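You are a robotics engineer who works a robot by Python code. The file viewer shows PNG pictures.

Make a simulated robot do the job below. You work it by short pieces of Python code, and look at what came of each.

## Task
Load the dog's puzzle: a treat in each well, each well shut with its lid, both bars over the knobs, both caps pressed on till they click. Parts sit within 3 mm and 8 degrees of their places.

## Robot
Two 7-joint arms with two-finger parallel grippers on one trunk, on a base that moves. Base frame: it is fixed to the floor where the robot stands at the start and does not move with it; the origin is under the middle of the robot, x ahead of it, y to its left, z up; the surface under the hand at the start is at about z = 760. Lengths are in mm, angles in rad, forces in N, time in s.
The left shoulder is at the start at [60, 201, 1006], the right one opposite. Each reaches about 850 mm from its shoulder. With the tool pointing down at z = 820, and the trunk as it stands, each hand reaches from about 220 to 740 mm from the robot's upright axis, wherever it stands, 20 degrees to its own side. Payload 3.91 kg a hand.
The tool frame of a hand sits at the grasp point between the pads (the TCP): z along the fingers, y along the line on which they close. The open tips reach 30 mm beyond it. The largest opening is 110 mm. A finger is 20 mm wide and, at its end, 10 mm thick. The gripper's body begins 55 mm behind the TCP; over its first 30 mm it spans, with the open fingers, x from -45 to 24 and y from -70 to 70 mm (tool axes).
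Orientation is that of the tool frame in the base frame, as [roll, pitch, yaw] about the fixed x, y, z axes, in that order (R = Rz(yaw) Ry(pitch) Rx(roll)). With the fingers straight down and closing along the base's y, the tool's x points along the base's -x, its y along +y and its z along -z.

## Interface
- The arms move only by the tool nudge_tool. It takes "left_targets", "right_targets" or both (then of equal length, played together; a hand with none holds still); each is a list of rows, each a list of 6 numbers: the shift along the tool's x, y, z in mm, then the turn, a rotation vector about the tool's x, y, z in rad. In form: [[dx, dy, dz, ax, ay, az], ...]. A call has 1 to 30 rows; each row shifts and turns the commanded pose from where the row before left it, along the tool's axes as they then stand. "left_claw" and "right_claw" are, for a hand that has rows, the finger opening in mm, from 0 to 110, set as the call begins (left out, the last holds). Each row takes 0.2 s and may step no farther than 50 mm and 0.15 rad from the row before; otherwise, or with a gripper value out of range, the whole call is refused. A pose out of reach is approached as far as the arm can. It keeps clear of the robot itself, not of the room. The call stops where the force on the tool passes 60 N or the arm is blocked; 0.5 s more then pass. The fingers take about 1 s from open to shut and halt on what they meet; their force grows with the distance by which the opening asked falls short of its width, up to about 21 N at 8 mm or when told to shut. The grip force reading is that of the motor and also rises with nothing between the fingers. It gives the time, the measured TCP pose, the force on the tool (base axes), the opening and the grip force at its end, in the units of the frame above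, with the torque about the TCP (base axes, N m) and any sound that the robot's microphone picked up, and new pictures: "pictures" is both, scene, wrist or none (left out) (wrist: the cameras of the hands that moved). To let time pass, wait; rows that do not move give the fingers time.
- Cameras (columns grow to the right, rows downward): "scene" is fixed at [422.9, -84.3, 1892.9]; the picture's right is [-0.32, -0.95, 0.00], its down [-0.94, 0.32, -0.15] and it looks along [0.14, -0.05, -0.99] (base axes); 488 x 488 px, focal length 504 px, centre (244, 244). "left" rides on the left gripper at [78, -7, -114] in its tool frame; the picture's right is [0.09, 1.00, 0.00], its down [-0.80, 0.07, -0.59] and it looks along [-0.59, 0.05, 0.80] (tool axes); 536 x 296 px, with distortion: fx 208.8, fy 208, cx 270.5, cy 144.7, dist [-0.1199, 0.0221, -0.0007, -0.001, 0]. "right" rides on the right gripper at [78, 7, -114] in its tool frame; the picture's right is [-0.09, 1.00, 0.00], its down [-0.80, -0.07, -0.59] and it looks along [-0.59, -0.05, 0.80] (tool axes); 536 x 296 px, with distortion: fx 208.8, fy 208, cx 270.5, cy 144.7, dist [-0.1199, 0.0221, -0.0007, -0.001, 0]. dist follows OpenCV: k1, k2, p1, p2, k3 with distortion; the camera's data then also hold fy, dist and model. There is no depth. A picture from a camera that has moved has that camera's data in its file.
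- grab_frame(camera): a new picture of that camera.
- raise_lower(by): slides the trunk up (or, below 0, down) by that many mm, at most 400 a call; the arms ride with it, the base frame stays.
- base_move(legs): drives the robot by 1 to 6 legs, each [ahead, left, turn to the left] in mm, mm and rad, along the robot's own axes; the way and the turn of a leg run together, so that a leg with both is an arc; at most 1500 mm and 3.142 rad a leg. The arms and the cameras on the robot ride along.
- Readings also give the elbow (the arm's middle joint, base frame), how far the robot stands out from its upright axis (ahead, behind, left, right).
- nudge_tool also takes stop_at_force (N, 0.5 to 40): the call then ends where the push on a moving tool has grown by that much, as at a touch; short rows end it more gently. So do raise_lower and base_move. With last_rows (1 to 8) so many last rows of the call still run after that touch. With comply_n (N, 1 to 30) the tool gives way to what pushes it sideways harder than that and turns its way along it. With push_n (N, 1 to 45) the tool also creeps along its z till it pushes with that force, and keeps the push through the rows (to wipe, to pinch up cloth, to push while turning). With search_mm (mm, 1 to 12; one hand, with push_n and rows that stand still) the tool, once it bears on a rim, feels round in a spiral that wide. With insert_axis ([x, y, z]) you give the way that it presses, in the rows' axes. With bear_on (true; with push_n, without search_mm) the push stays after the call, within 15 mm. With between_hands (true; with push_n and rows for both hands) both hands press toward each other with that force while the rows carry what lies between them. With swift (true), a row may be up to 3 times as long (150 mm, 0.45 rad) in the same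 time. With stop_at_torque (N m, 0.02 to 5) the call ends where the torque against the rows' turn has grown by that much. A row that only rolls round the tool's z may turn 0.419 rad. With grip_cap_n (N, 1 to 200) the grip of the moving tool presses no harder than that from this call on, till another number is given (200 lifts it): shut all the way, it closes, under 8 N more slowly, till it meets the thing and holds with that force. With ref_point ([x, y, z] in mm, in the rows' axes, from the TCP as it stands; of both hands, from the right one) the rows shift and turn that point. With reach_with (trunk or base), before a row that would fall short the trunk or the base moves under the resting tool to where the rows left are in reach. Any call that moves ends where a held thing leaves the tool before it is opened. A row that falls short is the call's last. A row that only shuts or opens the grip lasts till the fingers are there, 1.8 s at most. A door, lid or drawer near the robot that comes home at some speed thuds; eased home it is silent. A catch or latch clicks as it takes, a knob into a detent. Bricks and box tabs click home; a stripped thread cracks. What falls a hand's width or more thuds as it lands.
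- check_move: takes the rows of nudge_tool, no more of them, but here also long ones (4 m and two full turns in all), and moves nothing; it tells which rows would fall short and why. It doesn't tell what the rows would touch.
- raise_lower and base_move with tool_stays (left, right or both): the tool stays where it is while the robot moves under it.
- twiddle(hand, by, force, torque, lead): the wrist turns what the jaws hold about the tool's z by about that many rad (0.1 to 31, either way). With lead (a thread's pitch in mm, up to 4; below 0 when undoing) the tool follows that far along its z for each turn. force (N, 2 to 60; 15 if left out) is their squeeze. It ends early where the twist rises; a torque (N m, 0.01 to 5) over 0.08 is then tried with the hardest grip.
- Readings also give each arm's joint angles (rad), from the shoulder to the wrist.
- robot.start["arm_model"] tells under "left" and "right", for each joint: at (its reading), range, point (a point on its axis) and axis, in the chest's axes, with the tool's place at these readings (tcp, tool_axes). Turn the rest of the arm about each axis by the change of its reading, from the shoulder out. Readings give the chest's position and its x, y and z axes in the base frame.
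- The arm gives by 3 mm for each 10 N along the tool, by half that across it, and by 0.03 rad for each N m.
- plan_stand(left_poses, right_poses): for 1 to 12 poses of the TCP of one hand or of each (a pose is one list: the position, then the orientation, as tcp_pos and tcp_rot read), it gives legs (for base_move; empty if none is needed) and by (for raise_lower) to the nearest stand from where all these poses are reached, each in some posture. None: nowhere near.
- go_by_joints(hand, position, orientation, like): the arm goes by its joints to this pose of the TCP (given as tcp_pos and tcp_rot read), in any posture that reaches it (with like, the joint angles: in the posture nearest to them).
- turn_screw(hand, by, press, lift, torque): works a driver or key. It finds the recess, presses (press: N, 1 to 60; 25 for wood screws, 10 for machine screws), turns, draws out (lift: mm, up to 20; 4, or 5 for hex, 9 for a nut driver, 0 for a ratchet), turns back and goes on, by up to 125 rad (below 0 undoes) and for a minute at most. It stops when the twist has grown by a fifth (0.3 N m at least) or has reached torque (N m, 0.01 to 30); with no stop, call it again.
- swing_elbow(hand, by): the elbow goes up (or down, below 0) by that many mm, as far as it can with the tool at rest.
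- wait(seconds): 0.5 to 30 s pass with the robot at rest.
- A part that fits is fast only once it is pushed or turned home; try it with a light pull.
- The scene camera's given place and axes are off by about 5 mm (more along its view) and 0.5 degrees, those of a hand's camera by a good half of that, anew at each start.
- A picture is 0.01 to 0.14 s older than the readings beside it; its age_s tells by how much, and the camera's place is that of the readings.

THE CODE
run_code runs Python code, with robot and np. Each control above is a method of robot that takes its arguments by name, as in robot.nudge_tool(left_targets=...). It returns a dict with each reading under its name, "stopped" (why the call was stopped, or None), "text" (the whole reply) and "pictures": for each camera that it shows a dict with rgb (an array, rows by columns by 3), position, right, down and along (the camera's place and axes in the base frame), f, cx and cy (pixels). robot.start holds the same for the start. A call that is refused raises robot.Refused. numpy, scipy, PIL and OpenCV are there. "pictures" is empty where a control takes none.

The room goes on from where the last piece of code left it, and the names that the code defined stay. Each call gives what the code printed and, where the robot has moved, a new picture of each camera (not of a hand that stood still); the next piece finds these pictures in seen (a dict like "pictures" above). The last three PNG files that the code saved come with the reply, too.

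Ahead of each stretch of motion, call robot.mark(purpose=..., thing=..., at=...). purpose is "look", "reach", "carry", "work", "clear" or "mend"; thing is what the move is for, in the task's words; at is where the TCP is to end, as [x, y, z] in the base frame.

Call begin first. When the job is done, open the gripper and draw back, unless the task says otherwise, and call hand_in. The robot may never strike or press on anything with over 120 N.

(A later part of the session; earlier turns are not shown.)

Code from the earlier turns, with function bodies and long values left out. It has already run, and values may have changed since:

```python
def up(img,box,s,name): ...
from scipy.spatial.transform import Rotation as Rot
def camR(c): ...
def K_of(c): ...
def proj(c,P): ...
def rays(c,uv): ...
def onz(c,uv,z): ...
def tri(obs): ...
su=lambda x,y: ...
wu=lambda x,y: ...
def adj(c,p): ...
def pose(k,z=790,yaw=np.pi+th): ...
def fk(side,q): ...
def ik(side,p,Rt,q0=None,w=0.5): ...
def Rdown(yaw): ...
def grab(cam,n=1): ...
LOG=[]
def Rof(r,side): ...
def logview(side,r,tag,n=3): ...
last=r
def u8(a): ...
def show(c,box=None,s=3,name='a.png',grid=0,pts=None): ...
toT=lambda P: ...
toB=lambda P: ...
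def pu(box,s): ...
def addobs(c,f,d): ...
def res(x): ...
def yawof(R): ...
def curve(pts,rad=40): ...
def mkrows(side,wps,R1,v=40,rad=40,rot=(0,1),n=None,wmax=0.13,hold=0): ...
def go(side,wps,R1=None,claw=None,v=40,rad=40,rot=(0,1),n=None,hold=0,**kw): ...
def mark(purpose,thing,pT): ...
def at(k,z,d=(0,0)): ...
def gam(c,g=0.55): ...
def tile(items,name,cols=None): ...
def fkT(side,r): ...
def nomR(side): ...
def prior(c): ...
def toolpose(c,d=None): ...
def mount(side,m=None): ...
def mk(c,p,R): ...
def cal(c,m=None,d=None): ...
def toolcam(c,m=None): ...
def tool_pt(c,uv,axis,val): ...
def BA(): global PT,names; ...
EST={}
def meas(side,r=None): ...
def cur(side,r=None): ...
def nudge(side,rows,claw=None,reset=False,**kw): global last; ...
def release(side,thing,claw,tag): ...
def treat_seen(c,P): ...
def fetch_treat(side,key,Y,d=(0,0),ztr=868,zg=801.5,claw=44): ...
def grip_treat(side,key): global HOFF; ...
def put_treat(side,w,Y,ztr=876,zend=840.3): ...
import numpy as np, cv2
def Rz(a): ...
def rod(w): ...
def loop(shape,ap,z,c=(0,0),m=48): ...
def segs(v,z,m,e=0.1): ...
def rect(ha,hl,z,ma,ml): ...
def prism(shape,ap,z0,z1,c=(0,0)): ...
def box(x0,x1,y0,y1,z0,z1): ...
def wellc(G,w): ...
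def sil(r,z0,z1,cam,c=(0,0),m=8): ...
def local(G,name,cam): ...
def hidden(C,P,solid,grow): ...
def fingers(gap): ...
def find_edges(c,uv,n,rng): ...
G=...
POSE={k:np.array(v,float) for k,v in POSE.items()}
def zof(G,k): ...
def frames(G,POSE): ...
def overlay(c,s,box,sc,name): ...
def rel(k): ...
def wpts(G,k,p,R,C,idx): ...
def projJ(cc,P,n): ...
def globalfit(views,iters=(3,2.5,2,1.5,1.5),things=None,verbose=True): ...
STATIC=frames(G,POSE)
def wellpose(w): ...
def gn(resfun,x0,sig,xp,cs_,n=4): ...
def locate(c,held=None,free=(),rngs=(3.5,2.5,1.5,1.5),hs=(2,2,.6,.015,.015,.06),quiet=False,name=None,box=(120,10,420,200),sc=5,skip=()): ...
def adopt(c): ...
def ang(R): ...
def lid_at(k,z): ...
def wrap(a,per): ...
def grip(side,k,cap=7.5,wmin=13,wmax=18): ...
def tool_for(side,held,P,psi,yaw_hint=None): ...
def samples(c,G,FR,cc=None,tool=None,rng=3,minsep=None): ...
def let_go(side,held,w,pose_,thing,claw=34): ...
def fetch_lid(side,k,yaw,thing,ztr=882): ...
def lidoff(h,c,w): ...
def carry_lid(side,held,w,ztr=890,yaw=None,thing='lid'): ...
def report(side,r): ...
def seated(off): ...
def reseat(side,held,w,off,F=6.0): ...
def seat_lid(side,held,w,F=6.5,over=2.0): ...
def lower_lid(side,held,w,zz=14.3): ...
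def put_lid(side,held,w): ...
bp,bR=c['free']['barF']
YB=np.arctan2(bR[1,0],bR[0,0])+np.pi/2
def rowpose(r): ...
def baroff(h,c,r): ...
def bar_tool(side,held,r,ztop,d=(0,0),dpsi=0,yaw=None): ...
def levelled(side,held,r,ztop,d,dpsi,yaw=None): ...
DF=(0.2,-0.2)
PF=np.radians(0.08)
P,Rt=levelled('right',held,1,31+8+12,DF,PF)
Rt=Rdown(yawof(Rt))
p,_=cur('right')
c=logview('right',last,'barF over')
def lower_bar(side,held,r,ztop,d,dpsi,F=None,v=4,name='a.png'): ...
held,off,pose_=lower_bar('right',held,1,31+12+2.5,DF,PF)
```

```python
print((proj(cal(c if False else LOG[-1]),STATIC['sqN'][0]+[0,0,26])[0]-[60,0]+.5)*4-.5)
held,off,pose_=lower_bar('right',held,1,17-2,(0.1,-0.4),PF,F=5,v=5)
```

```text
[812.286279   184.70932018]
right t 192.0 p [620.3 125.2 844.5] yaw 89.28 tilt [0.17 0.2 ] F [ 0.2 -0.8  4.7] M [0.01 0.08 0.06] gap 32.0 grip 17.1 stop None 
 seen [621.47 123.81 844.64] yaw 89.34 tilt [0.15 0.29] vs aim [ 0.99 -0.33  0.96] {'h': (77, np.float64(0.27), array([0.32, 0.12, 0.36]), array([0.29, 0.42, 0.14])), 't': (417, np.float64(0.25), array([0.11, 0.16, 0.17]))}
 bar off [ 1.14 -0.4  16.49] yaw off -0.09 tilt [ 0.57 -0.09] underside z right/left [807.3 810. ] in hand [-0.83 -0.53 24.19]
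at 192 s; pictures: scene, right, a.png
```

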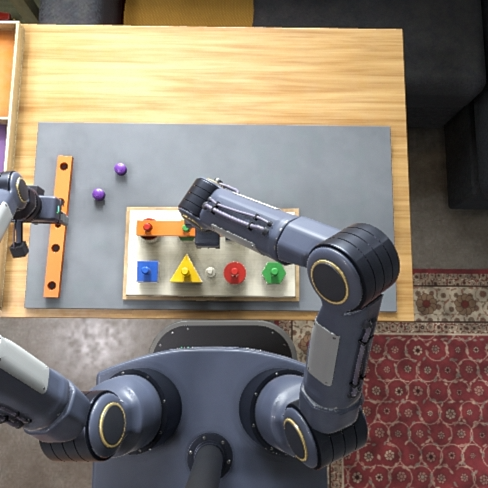

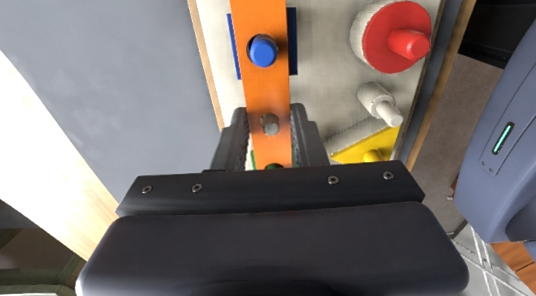

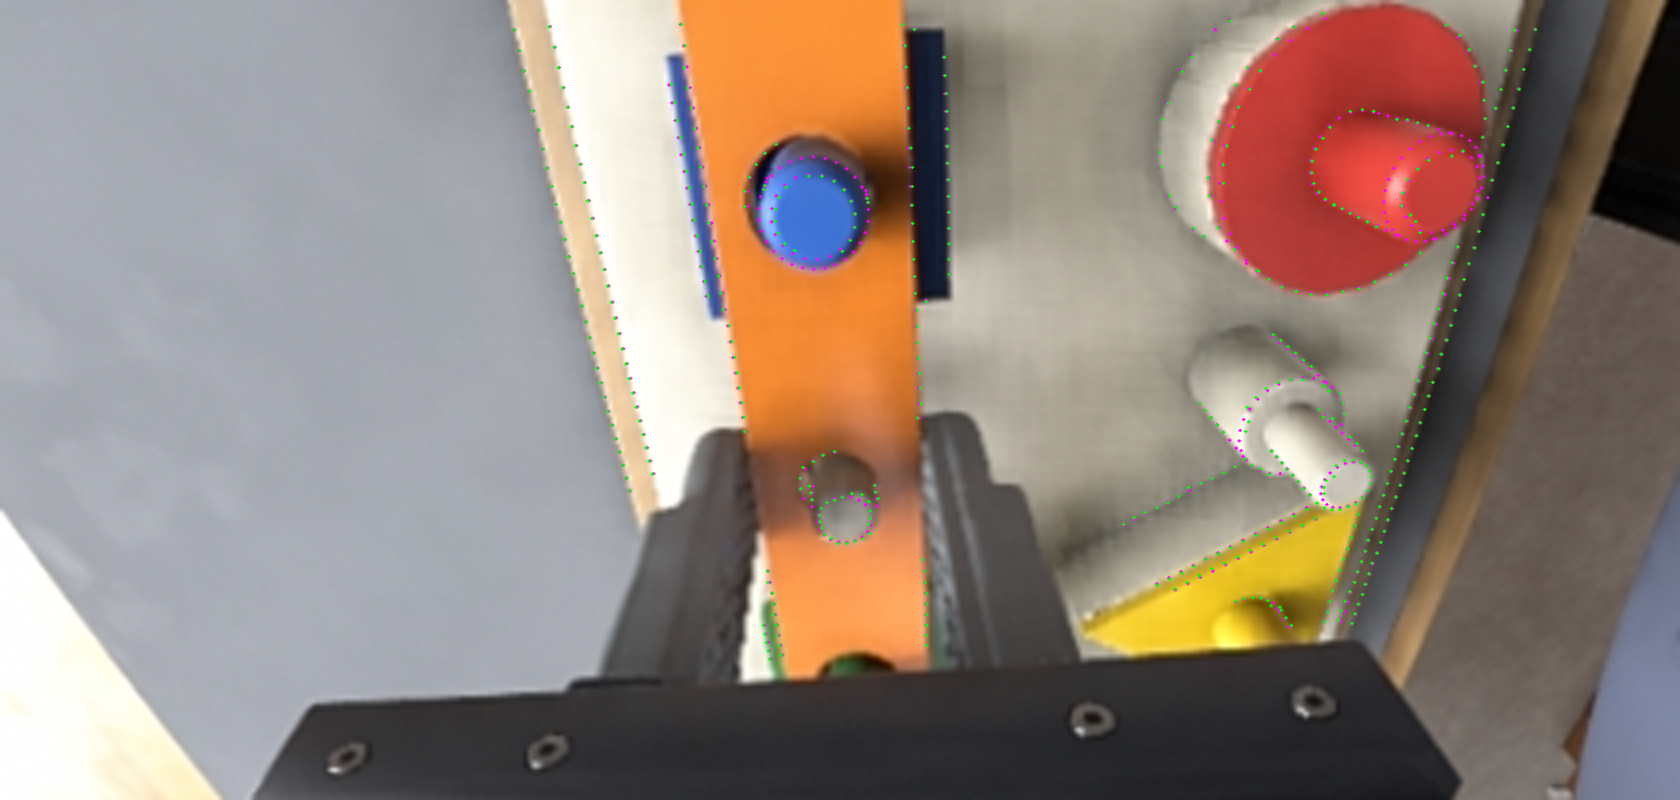

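```python
def let_go_bar(side,held,pose_):
    mark('clear','bar',cur(side)[0]); nudge(side,[[0.]*6],claw=50)
    k=held[0]; Rl=pose_[1]; STATIC[k]=(np.array([pose_[0][0],pose_[0][1],G['zrim']+16.8]),Rz(np.arctan2(Rl[1,0],Rl[0,0])))
    c=logview(side,last,k+' rel'); locate(c,free=[k]); adopt(c); p,R=c['free'][k]; STATIC[k]=(np.array([p[0],p[1],G['zrim']+16.8]),Rz(np.arctan2(R[1,0],R[0,0])))
let_go_bar('right',held,pose_)
p,_=cur('right'); park=np.array([580,-200,960.]); mark('clear','bar',park)
go('right',[[p[0],p[1],915],park],np.radians(20),rad=45,rot=(0.15,1))
logview('right',last,'park')
cL=[v for v in LOG if v['tag']=='barL hover'][0]; bp,bR=cL['free']['barL']; YB=np.arctan2(bR[1,0],bR[0,0])-np.pi/2
STATIC['barL']=(np.array([bp[0],bp[1],G['zbar']]),Rz(YB+np.pi/2))
mark('reach','bar',lid_at('barL',801))
go('left',[lid_at('barL',835),lid_at('barL',801.5)],YB,v=16,rad=8)
c=logview('left',last,'barL down'); locate(c,free=['barL'],name='a.png',box=(60,0,480,200),sc=4); adopt(c); print(c['free']['barL'][0]-toolpose(c)[0])
```

```text
right t 193.7 p [620.2 125.  844.2] yaw 89.28 tilt [0.18 0.32] F [ 0.9  0.2 -0.7] M [-0.02 -0.02  0.02] gap 50.0 grip 0.2 stop None {'right_mean force': [0.23, 0.0, 0.47]}
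 seen [621.28 123.59 844.37] yaw 89.32 tilt [0.12 0.36] vs aim [-0.18 -0.22 -0.27] {'t': (392, np.float64(0.27), array([0.12, 0.17, 0.17])), 'barF': (100, np.float64(0.19), array([-0.15, -0.34, -0.12]), array([-0.15,  0.04,  0.01]))}
right t 197.7 p [ 580.7 -197.5  956.9] yaw 20.01 tilt [ 0.07 -0.28] F [-0.1 -0.3  0.3] M [0.01 0.   0.02] gap 50.0 grip 0.0 stop None 
left t 199.1 p [639.  467.7 800.6] yaw -2.52 tilt [ 0.09 -0.12] F [ 0.  -1.  -0.2] M [-0.02  0.02 -0.02] gap 52.3 grip 0.0 stop None 
 seen [638.38 467.47 801.26] yaw -2.51 tilt [ 0.09 -0.11] vs aim [-0.12 -0.21  0.08] {'t': (111, np.float64(0.17), array([0.39, 0.41, 0.41])), 'barL': (148, np.float64(0.08), array([-0.05, -0.04, -0.33]), array([-0.05,  0.07,  0.01]))}
[ -0.22242254   0.14546815 -24.8120796 ]
at 199 s; pictures: scene, right, left, a.png
```

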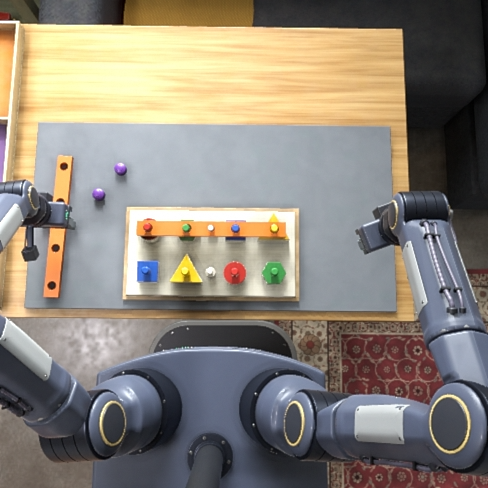

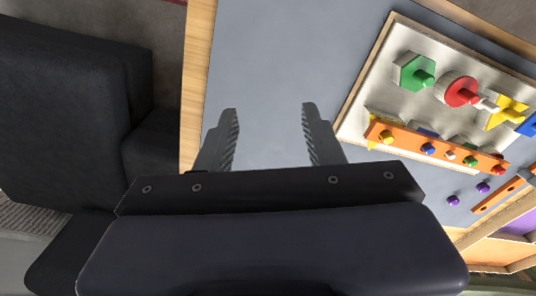

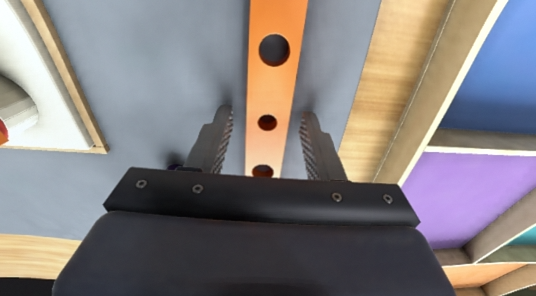

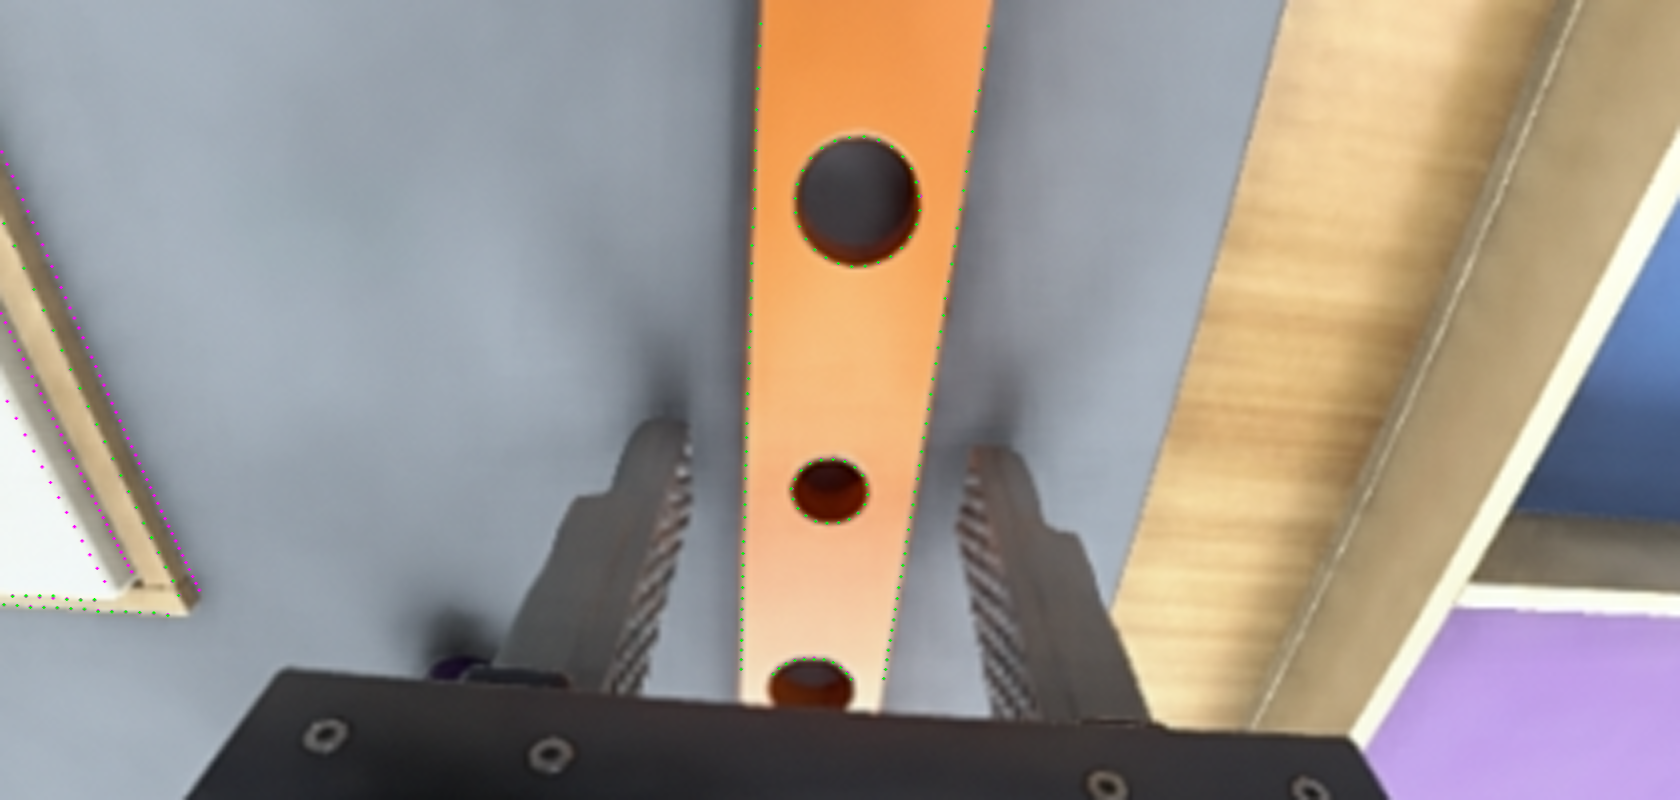

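```python
held=grip('left','barL',cap=18,wmin=28,wmax=34)
DN=(0,-0.2)
P,Rt=levelled('left',held,-1,31+8+12,DN,0,yaw=-np.pi/2); Rt=Rdown(yawof(Rt)); p,_=cur('left'); print(P,np.degrees(yawof(Rt)))
wps=[[p[0],p[1],900],[P[0],P[1],900],P]
chk=robot.check_move(left_targets=mkrows('left',wps,Rt,v=32,rad=[55,18],rot=(0.17,0.9)))['text']; print(chk)
if 'every row' in chk:
    mark('carry','bar',P-[0,0,34])
    go('left',wps,Rt,v=32,rad=[55,18],rot=(0.17,0.9))
    c=logview('left',last,'barL over'); held=locate(c,held=held,hs=(1,1,.7,.01,.015,.02),name='a.png',box=(60,0,480,200),sc=4); adopt(c); off,pose_=baroff(held,c,-1)
```

```text
left t 200.5 p [638.8 467.8 803.2] yaw -2.46 tilt [-0.15  0.06] F [-0.   0.4  0. ] M [-0.01  0.01  0.01] gap 31.9 grip 17.5 stop None {'left_mean force': [-0.33, 0.22, 0.26]}
 seen [637.86 467.58 802.03] yaw -2.51 tilt [-0.05  0.07] vs aim [-0.52  0.12  0.77] {'h': (125, np.float64(0.08), array([0.19, 0.09, 0.35]), array([0.82, 0.38, 0.11])), 't': (107, np.float64(0.17), array([0.41, 0.43, 0.43]))}
 held [ 0.27 -0.23 24.44] tilt [-0.03  0.27]
[529.01702661 125.67319371 879.40258669] -90.50686958280302
every row is in reach
left t 205.2 p [529.7 126.1 879.5] yaw -90.30 tilt [-0.   -0.09] F [ 0.3  0.1 -0.8] M [ 0.    0.   -0.01] gap 31.9 grip 16.4 stop None 
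 seen [530.76 127.62 879.4 ] yaw -90.30 tilt [ 0.01 -0.13] vs aim [ 1.51  1.8  -0.03] {'h': (122, np.float64(0.25), array([0.23, 0.14, 0.46]), array([0.57, 0.49, 0.16])), 't': (431, np.float64(0.23), array([0.16, 0.24, 0.21]))}
 bar off [ 1.94  2.04 51.11] yaw off 0.11 tilt [-0.01  0.03] underside z right/left [843.3 843.3] in hand [ 0.52 -0.09 24.34]
at 205 s; pictures: scene, left, a.png
```

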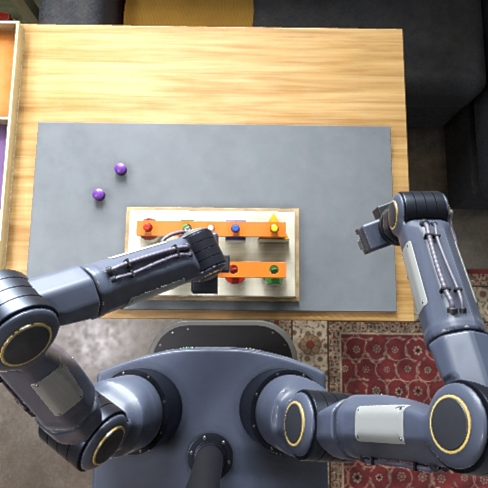

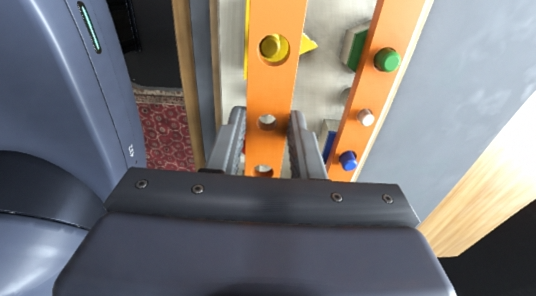

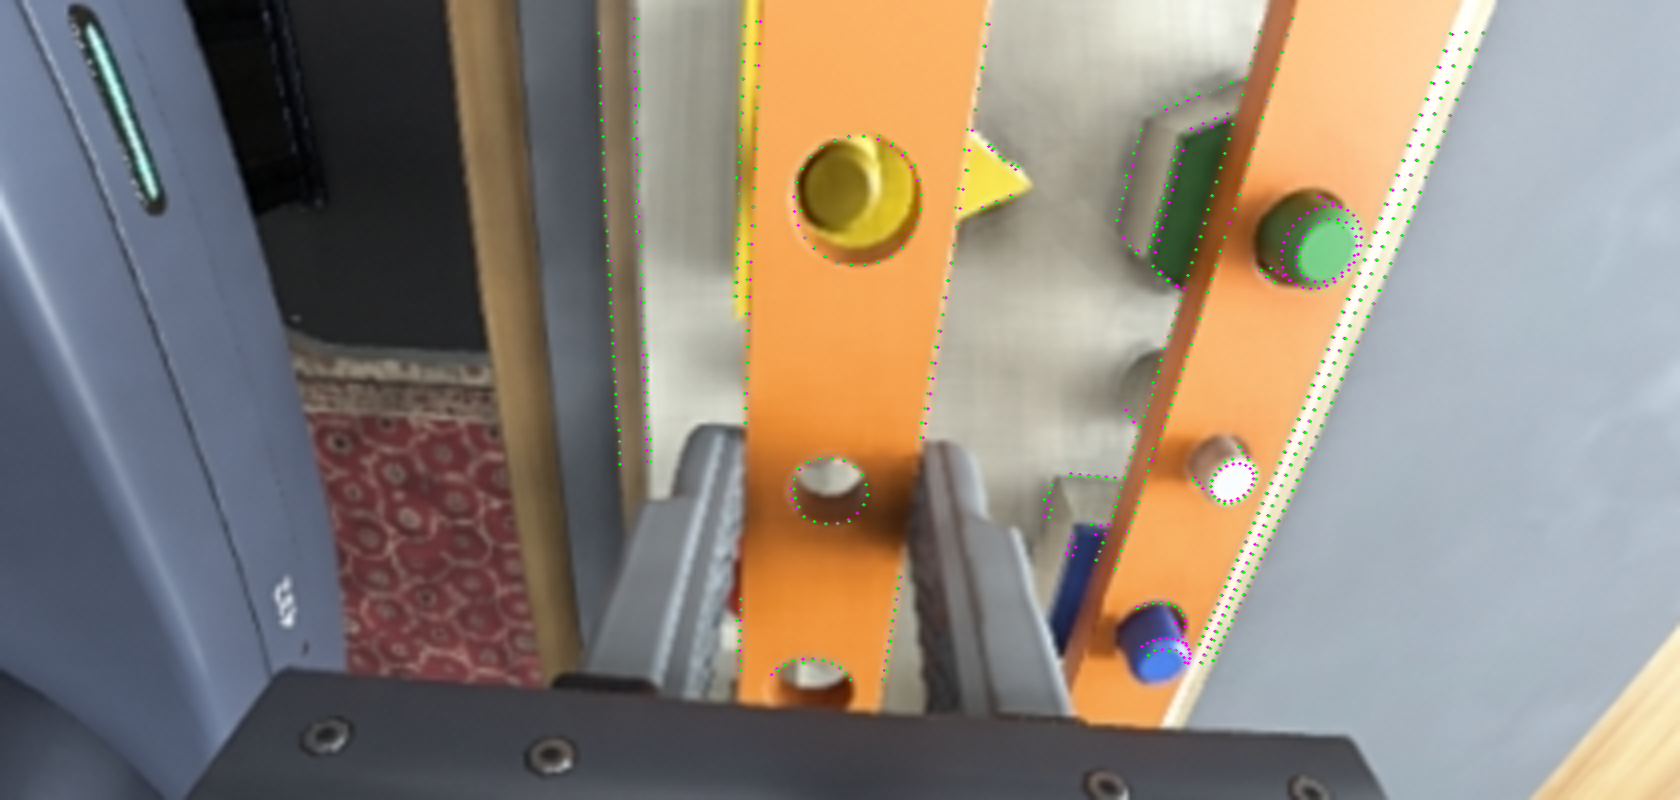

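```python
print((proj(cal(c),STATIC['triL'][0]+[0,0,26])[0]-[60,0]+.5)*4-.5)
held,off,pose_=lower_bar('left',held,-1,31+12+2.5,DN,0)
print((proj(cal(LOG[-1]),STATIC['triL'][0]+[0,0,26])[0]-[60,0]+.5)*4-.5)
```

```text
[839.16335583 188.33899441]
left t 205.9 p [527.1 124.8 873.4] yaw -90.30 tilt [ 0.11 -0.09] F [-0.   0.1 -1.5] M [ 0.   -0.01  0.  ] gap 31.9 grip 16.9 stop None 
 seen [528.46 125.81 873.88] yaw -90.31 tilt [ 0.09 -0.17] vs aim [0.24 0.65 0.22] {'h': (121, np.float64(0.22), array([0.18, 0.12, 0.32]), array([0.29, 0.35, 0.15])), 't': (350, np.float64(0.2), array([0.16, 0.21, 0.22]))}
 bar off [-0.38  0.31 45.6 ] yaw off 0.03 tilt [ 0.13 -0.01] underside z right/left [837.5 838.1] in hand [ 0.57 -0.13 24.33]
[853.31503064 185.23640925]
at 206 s; pictures: scene, left, a.png
```

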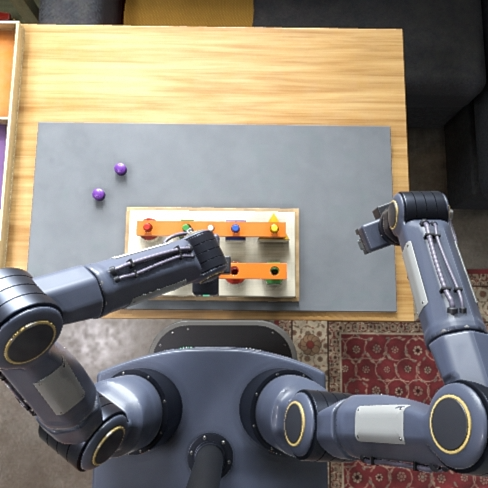

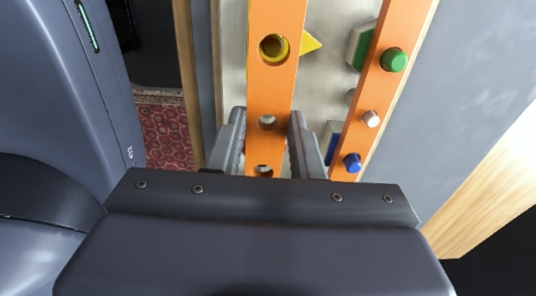

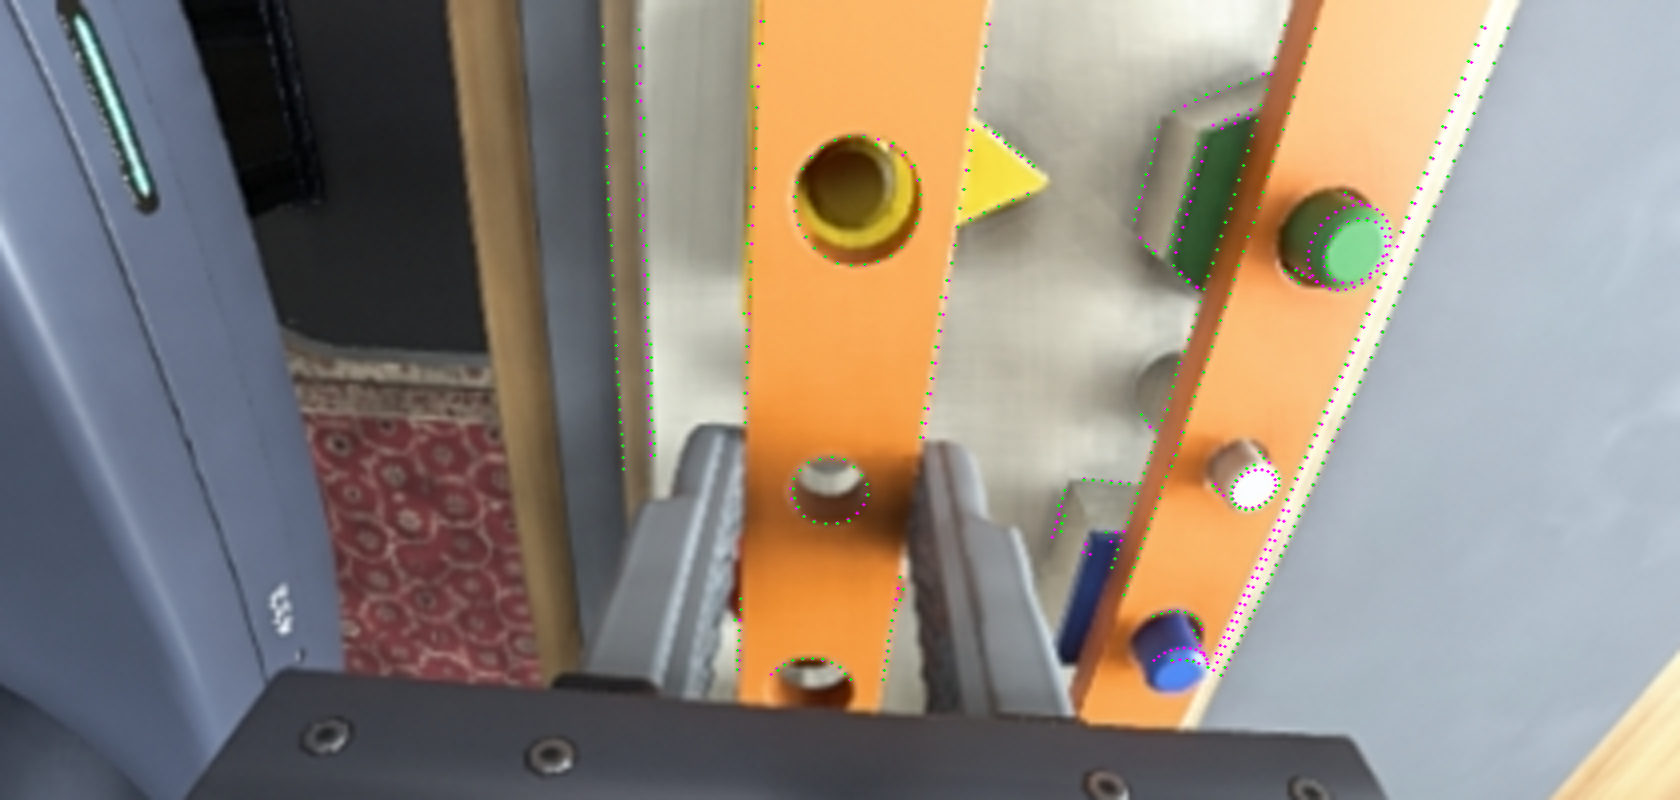

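```python
held,off,pose_=lower_bar('left',held,-1,17-2,(-0.2,0.0),0,F=5,v=5)
T=[]
for t_,k in (('triL down','cap1'),('t1 hover','cap1'),('t7 hover','cap2'),('t7 down','cap2'),('t2 down','cap1'),('barL hover','cap2')):
    v=[x for x in LOG if x['tag']==t_][0]; uv=proj(cal(v),STATIC[k][0]+[0,0,9])[0]; x0=int(np.clip(uv[0]-28,0,480)); y0=int(np.clip(uv[1]-28,0,240))
    T.append((gam(v,.6),(x0,y0,x0+56,y0+56),10))
tile(T,'b.png',3)
```

```text
left t 208.5 p [528.5 124.2 845. ] yaw -90.30 tilt [-0.   -0.09] F [0.1 1.1 1.1] M [ 0.01 -0.03 -0.02] gap 31.9 grip 16.7 stop stopped in row 10 (left hand): the force on the tool changed by as much as was asked; 
 seen [528.84 124.53 845.03] yaw -90.36 tilt [-0.02 -0.12] vs aim [0.29 0.32 0.03] {'h': (72, np.float64(0.15), array([0.39, 0.11, 0.35]), array([0.29, 0.41, 0.13])), 't': (380, np.float64(0.17), array([0.11, 0.14, 0.15]))}
 bar off [ 0.05 -0.89 16.7 ] yaw off 0.11 tilt [0.02 0.05] underside z right/left [808.9 808.9] in hand [ 0.69 -0.06 24.37]
at 208 s; pictures: scene, left, a.png, b.png
```

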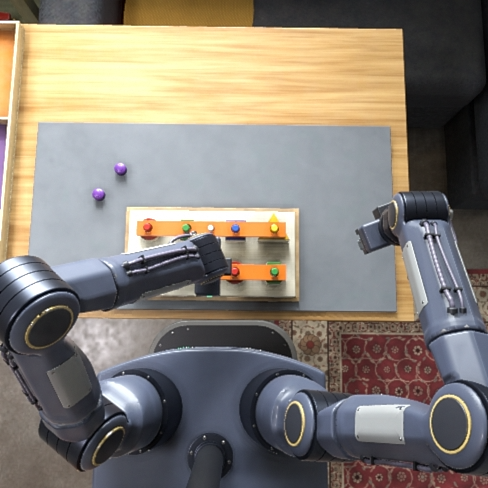

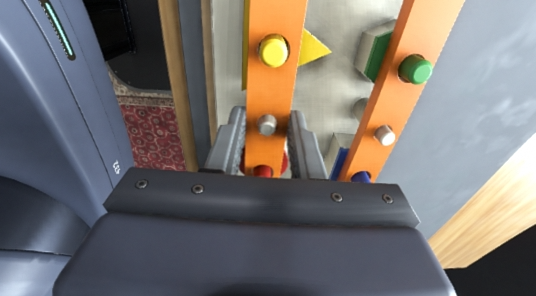

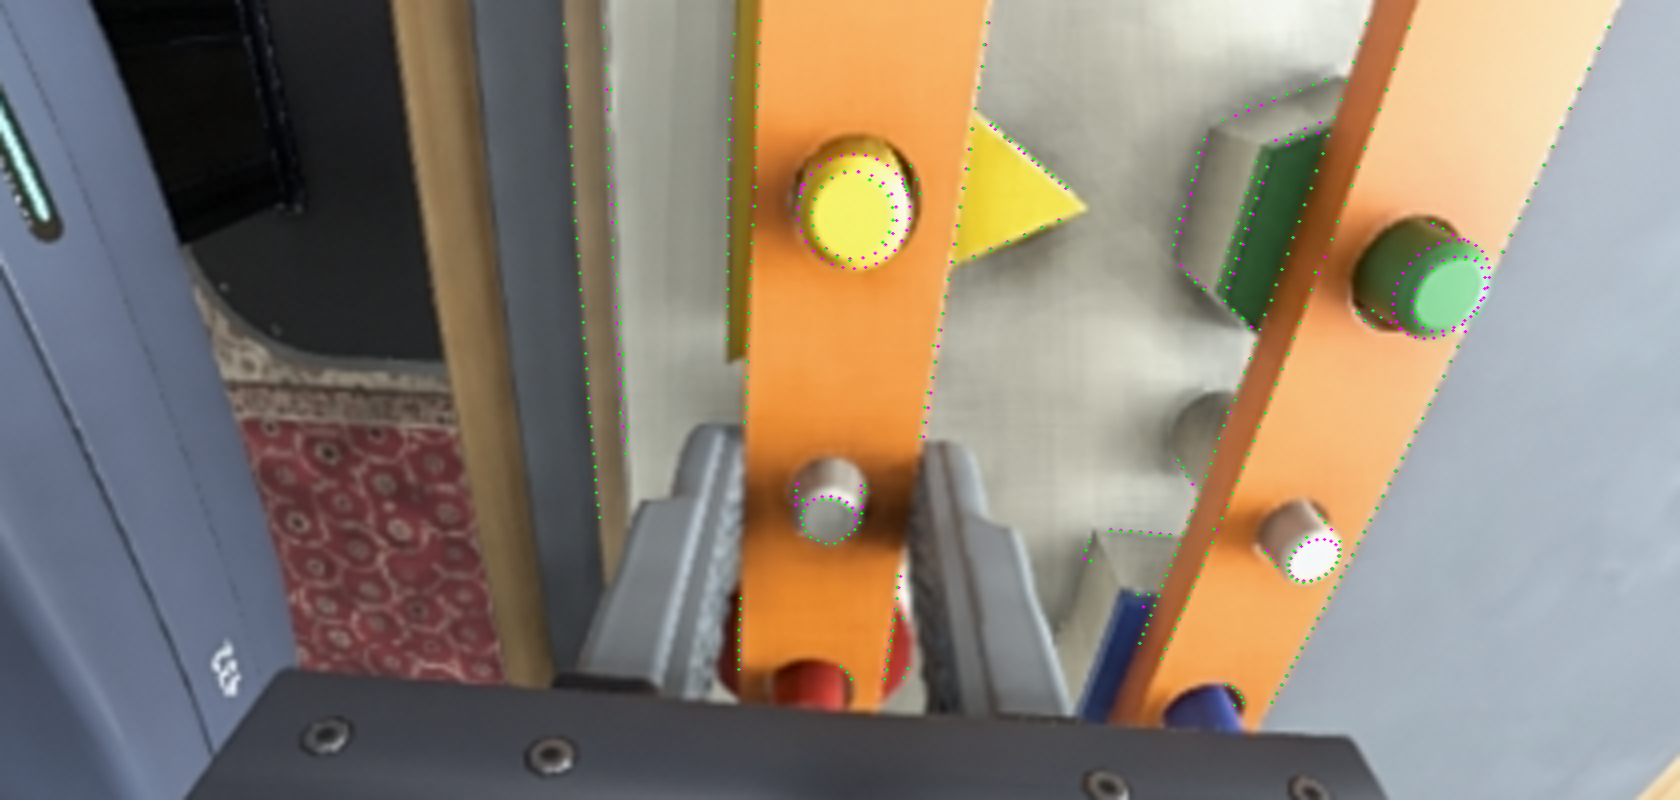

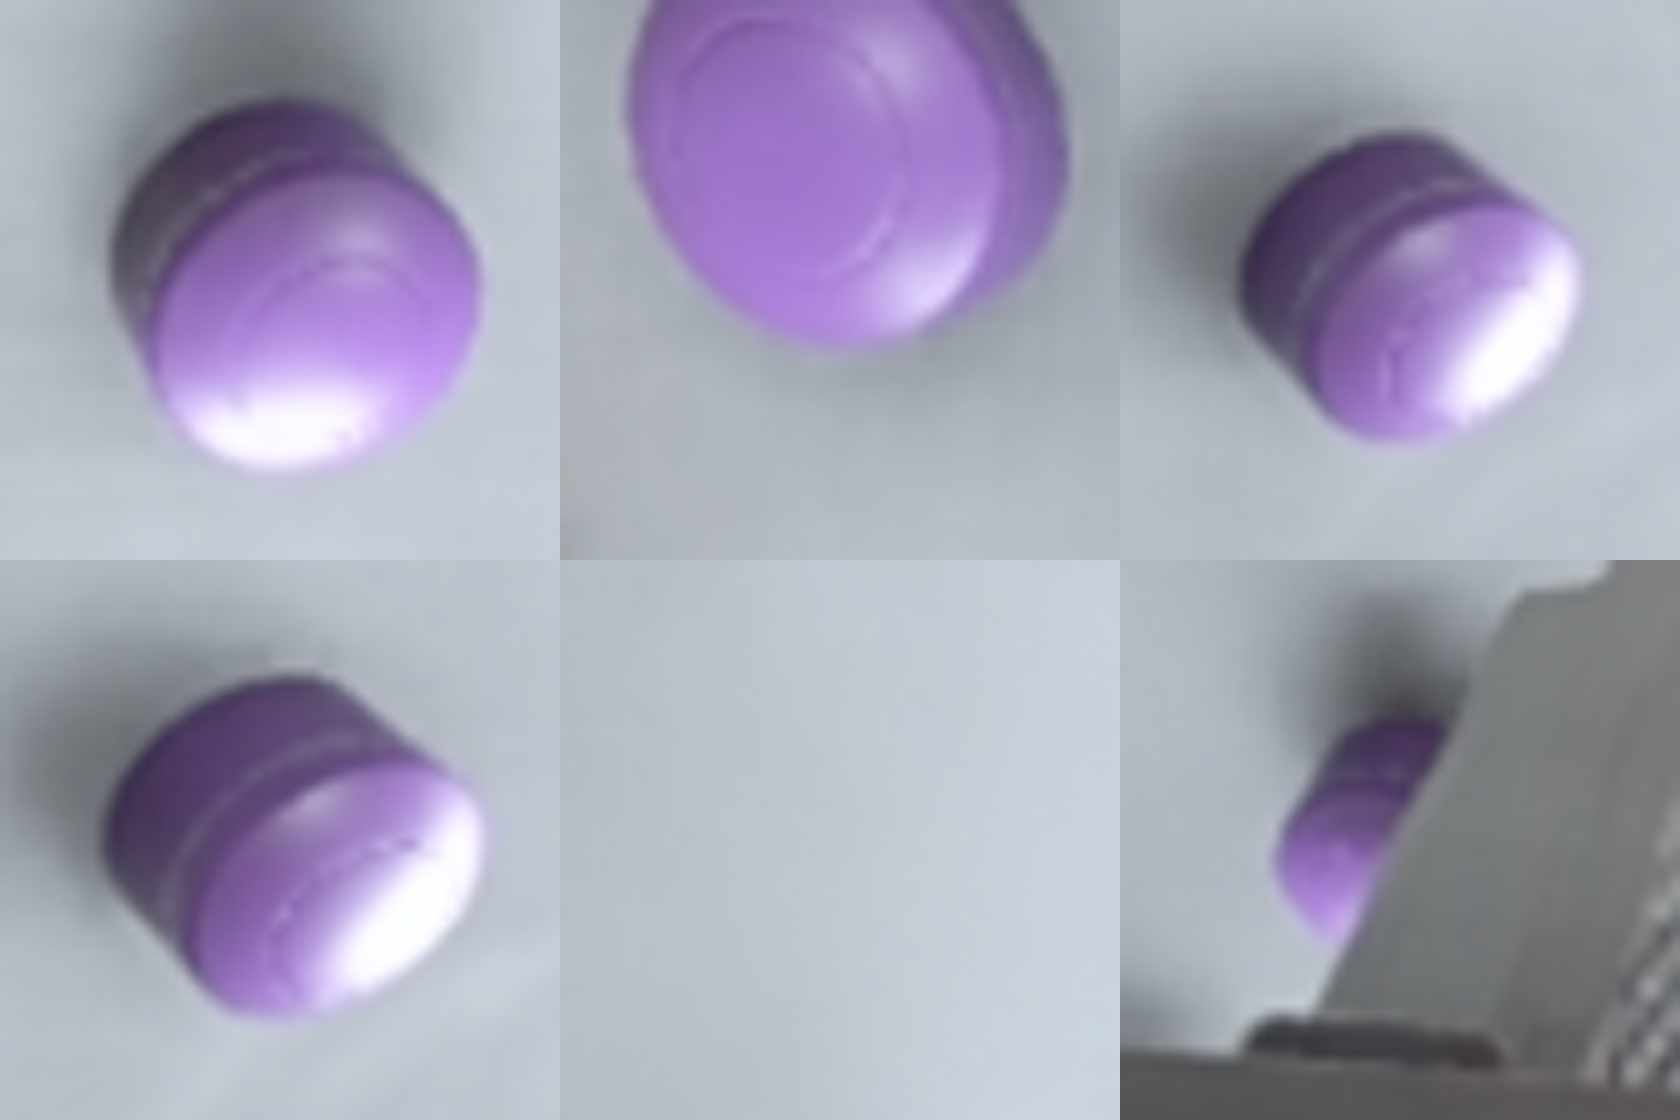

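```python
let_go_bar('left',held,pose_)
p,_=cur('left'); YC=np.radians(-45); mark('reach','cap',lid_at('cap2',802))
go('left',[[p[0],p[1],886],lid_at('cap2',886),lid_at('cap2',815)],YC,claw=44,rad=[15,40],rot=(0.12,0.85))
c=logview('left',last,'cap2 hover'); locate(c,free=['cap2']); adopt(c)
bp,_=c['free']['cap2']
go('left',[[bp[0],bp[1],802]],cur('left')[1],v=8)
c=logview('left',last,'cap2 down'); locate(c,free=['cap2'],name='a.png',box=(170,40,370,180),sc=7); adopt(c); print(c['free']['cap2'][0]-toolpose(c)[0])
```

```text
left t 209.2 p [528.4 124.1 844.9] yaw -90.30 tilt [-0.   -0.09] F [-1.1 -0.1  0.1] M [ 0.04 -0.04 -0.01] gap 49.9 grip 0.1 stop None {'left_mean force': [0.41, 0.0, 0.26]}
 seen [528.7  124.37 844.94] yaw -90.36 tilt [-0.05 -0.07] vs aim [-0.13 -0.17 -0.09] {'t': (368, np.float64(0.17), array([0.11, 0.14, 0.15])), 'barL': (94, np.float64(0.2), array([-0.14,  0.14, -0.82]), array([-0.8 ,  0.06,  0.11]))}
left t 212.4 p [705.3 380.5 814.9] yaw -45.26 tilt [0.15 0.02] F [ 0.9 -0.6  0.5] M [ 0.02  0.05 -0.01] gap 43.6 grip 0.0 stop None 
 seen [706.72 380.46 814.27] yaw -45.23 tilt [ 0.14 -0.01] vs aim [ 0.06 -0.59 -0.69] {'t': (532, np.float64(0.18), array([0.15, 0.23, 0.27])), 'cap2': (46, np.float64(0.26), array([-0.29, -0.32, -0.01]), array([ 0.33, -0.03, -0.  ]))}
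left t 213.1 p [708.  381.8 804. ] yaw -45.26 tilt [0.15 0.02] F [1.  0.2 0.8] M [-0.03 -0.03 -0.03] gap 43.6 grip 0.0 stop None 
 seen [707.55 381.55 803.61] yaw -45.26 tilt [ 0.19 -0.04] vs aim [0.14 0.22 0.91] {'t': (459, np.float64(0.19), array([0.17, 0.24, 0.28])), 'cap2': (51, np.float64(0.29), array([-0.08, -0.51, -0.26]), array([0.2 , 0.05, 0.  ]))}
[ -0.22928672  -0.68746164 -39.08208266]
at 213 s; pictures: scene, left, a.png
```

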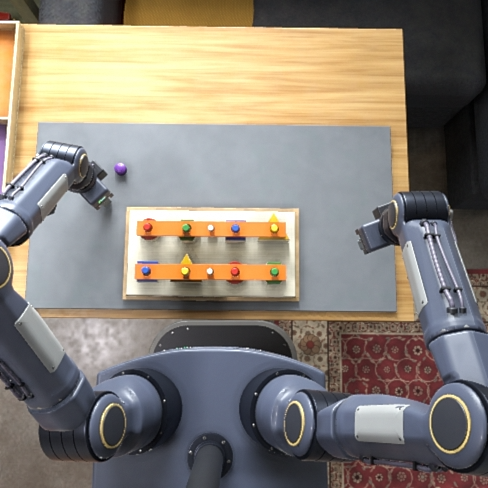

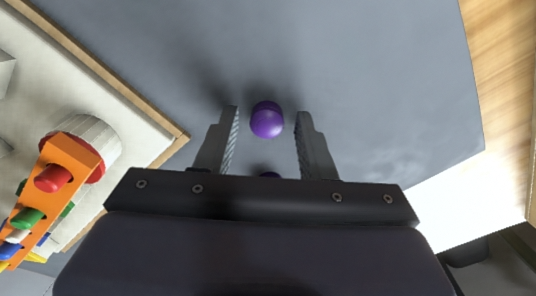

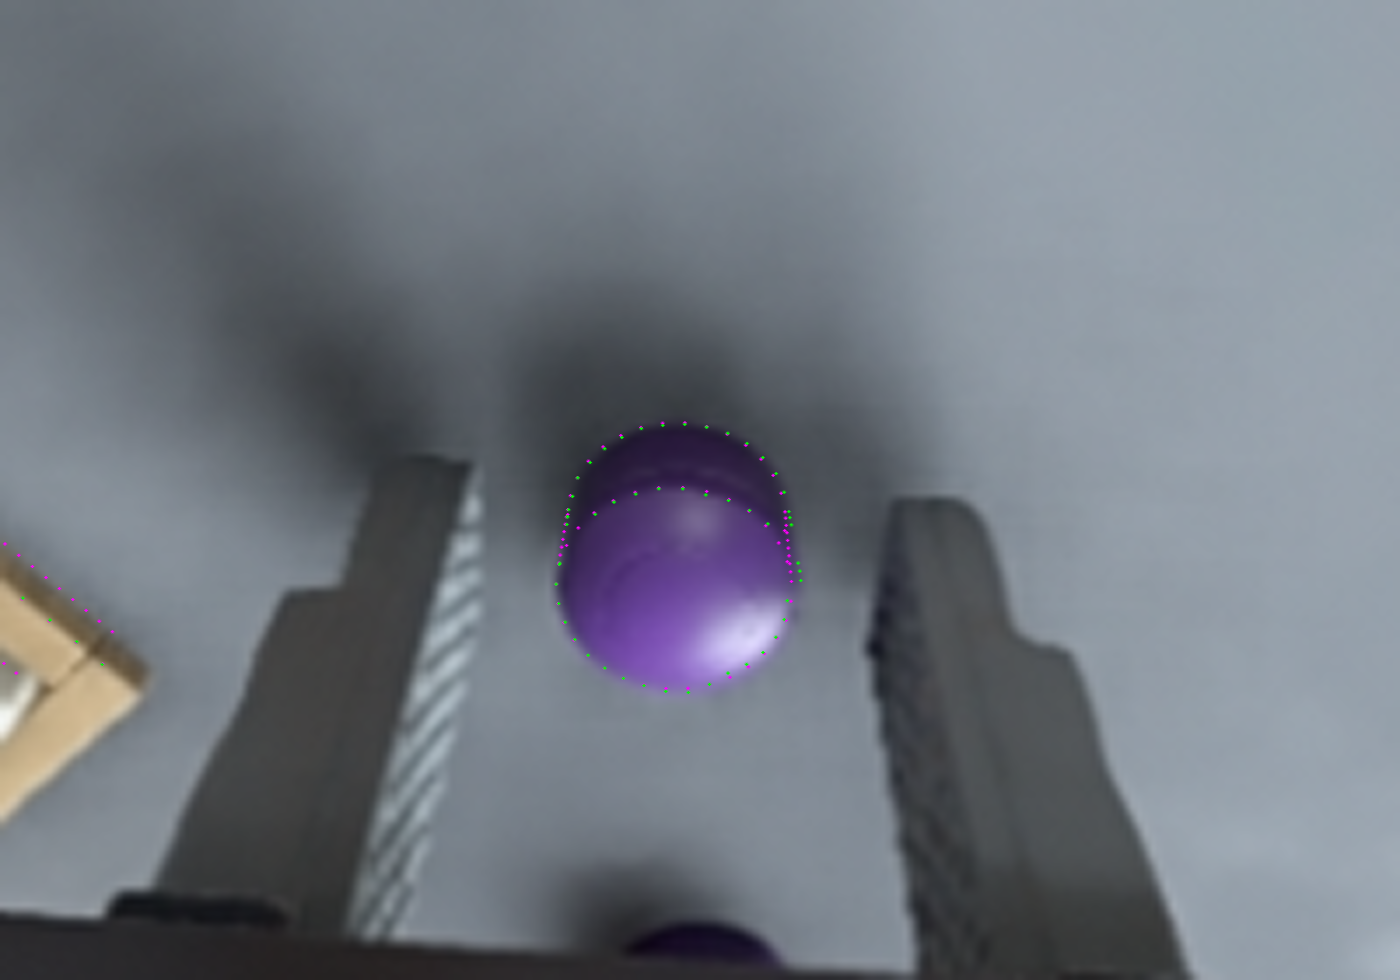

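```python
def grip_cap(k):
    c=LOG[-1]; STATIC[k]=(np.array([*c['free'][k][0][:2],G['zcap']]),np.eye(3))
    nudge('left',[[0.]*6],claw=0,grip_cap_n=20)
    assert 21<last['left_finger_gap']<26.5
    p,R=STATIC.pop(k); tp,tR=EST['left']
    c=logview('left',last,k+' grip'); h=locate(c,held=(k,tR.T@(p-tp),tR.T@R),hs=(2,2,.3,.002,.002,.001),name='a.png',box=(170,40,370,180),sc=7); adopt(c); print(' held',np.round(h[1],2)); return h
def capoff(h,c,r):
    W,_=rowpose(r); tp,tR=toolpose(c); Pl=tp+tR@h[1]; Rl=tR@h[2]
    print(' cap off',np.round(Pl-W,2),'(post top +28.2, bar top +17) tilt',np.round(np.degrees([-Rl[1,2],Rl[0,2]]),2),'in hand',np.round(h[1],2)); return Pl-W
def carry_cap(held,r):
    W,_=rowpose(r); Rt=Rdown(YC); P=W+[0,0,28.2+8]-Rt@held[1]; p,_=cur('left')
    mark('carry','cap',P-[0,0,19])
    go('left',[[p[0],p[1],896],[P[0],P[1],896],P],Rt,rad=[55,15])
    c=logview('left',last,held[0]+' over'); h=locate(c,held=held,hs=(.7,.5,.3,.002,.002,.001),name='b.png'); adopt(c); capoff(h,c,r); return h
held=grip_cap('cap2')
held=carry_cap(held,-1)
```

```text
left t 214.3 p [707.7 381.6 804.1] yaw -45.21 tilt [-0.02  0.19] F [-0.2  0.2  1. ] M [-0.   -0.02  0.  ] gap 24.9 grip 21.1 stop None {'left_mean force': [-0.16, -0.03, 0.17]}
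 seen [706.95 381.46 803.36] yaw -45.25 tilt [0.03 0.09] vs aim [-0.6  -0.09 -0.25] {'h': (38, np.float64(0.33), array([0.46, 0.42, 0.3 ]), array([0.11, 0.11, 0.06])), 't': (478, np.float64(0.18), array([0.14, 0.23, 0.25]))}
 held [-0.57 -1.33 38.83]
left t 217.5 p [530.7 126.5 877.6] yaw -45.38 tilt [0.06 0.1 ] F [ 0.2  1.1 -0.4] M [-0.02  0.02  0.03] gap 24.9 grip 21.0 stop None 
 seen [530.1  126.91 877.97] yaw -45.27 tilt [0.03 0.09] vs aim [ 0.28 -0.2  -0.53] {'h': (38, np.float64(0.65), array([0.38, 0.34, 0.29]), array([0.11, 0.11, 0.06])), 't': (743, np.float64(0.14), array([0.1 , 0.16, 0.19]))}
 cap off [ 0.73 -0.5  35.18] (post top +28.2, bar top +17) tilt [-0.16  0.13] in hand [-0.58 -1.3  38.84]
at 218 s; pictures: scene, left, a.png, b.png
```

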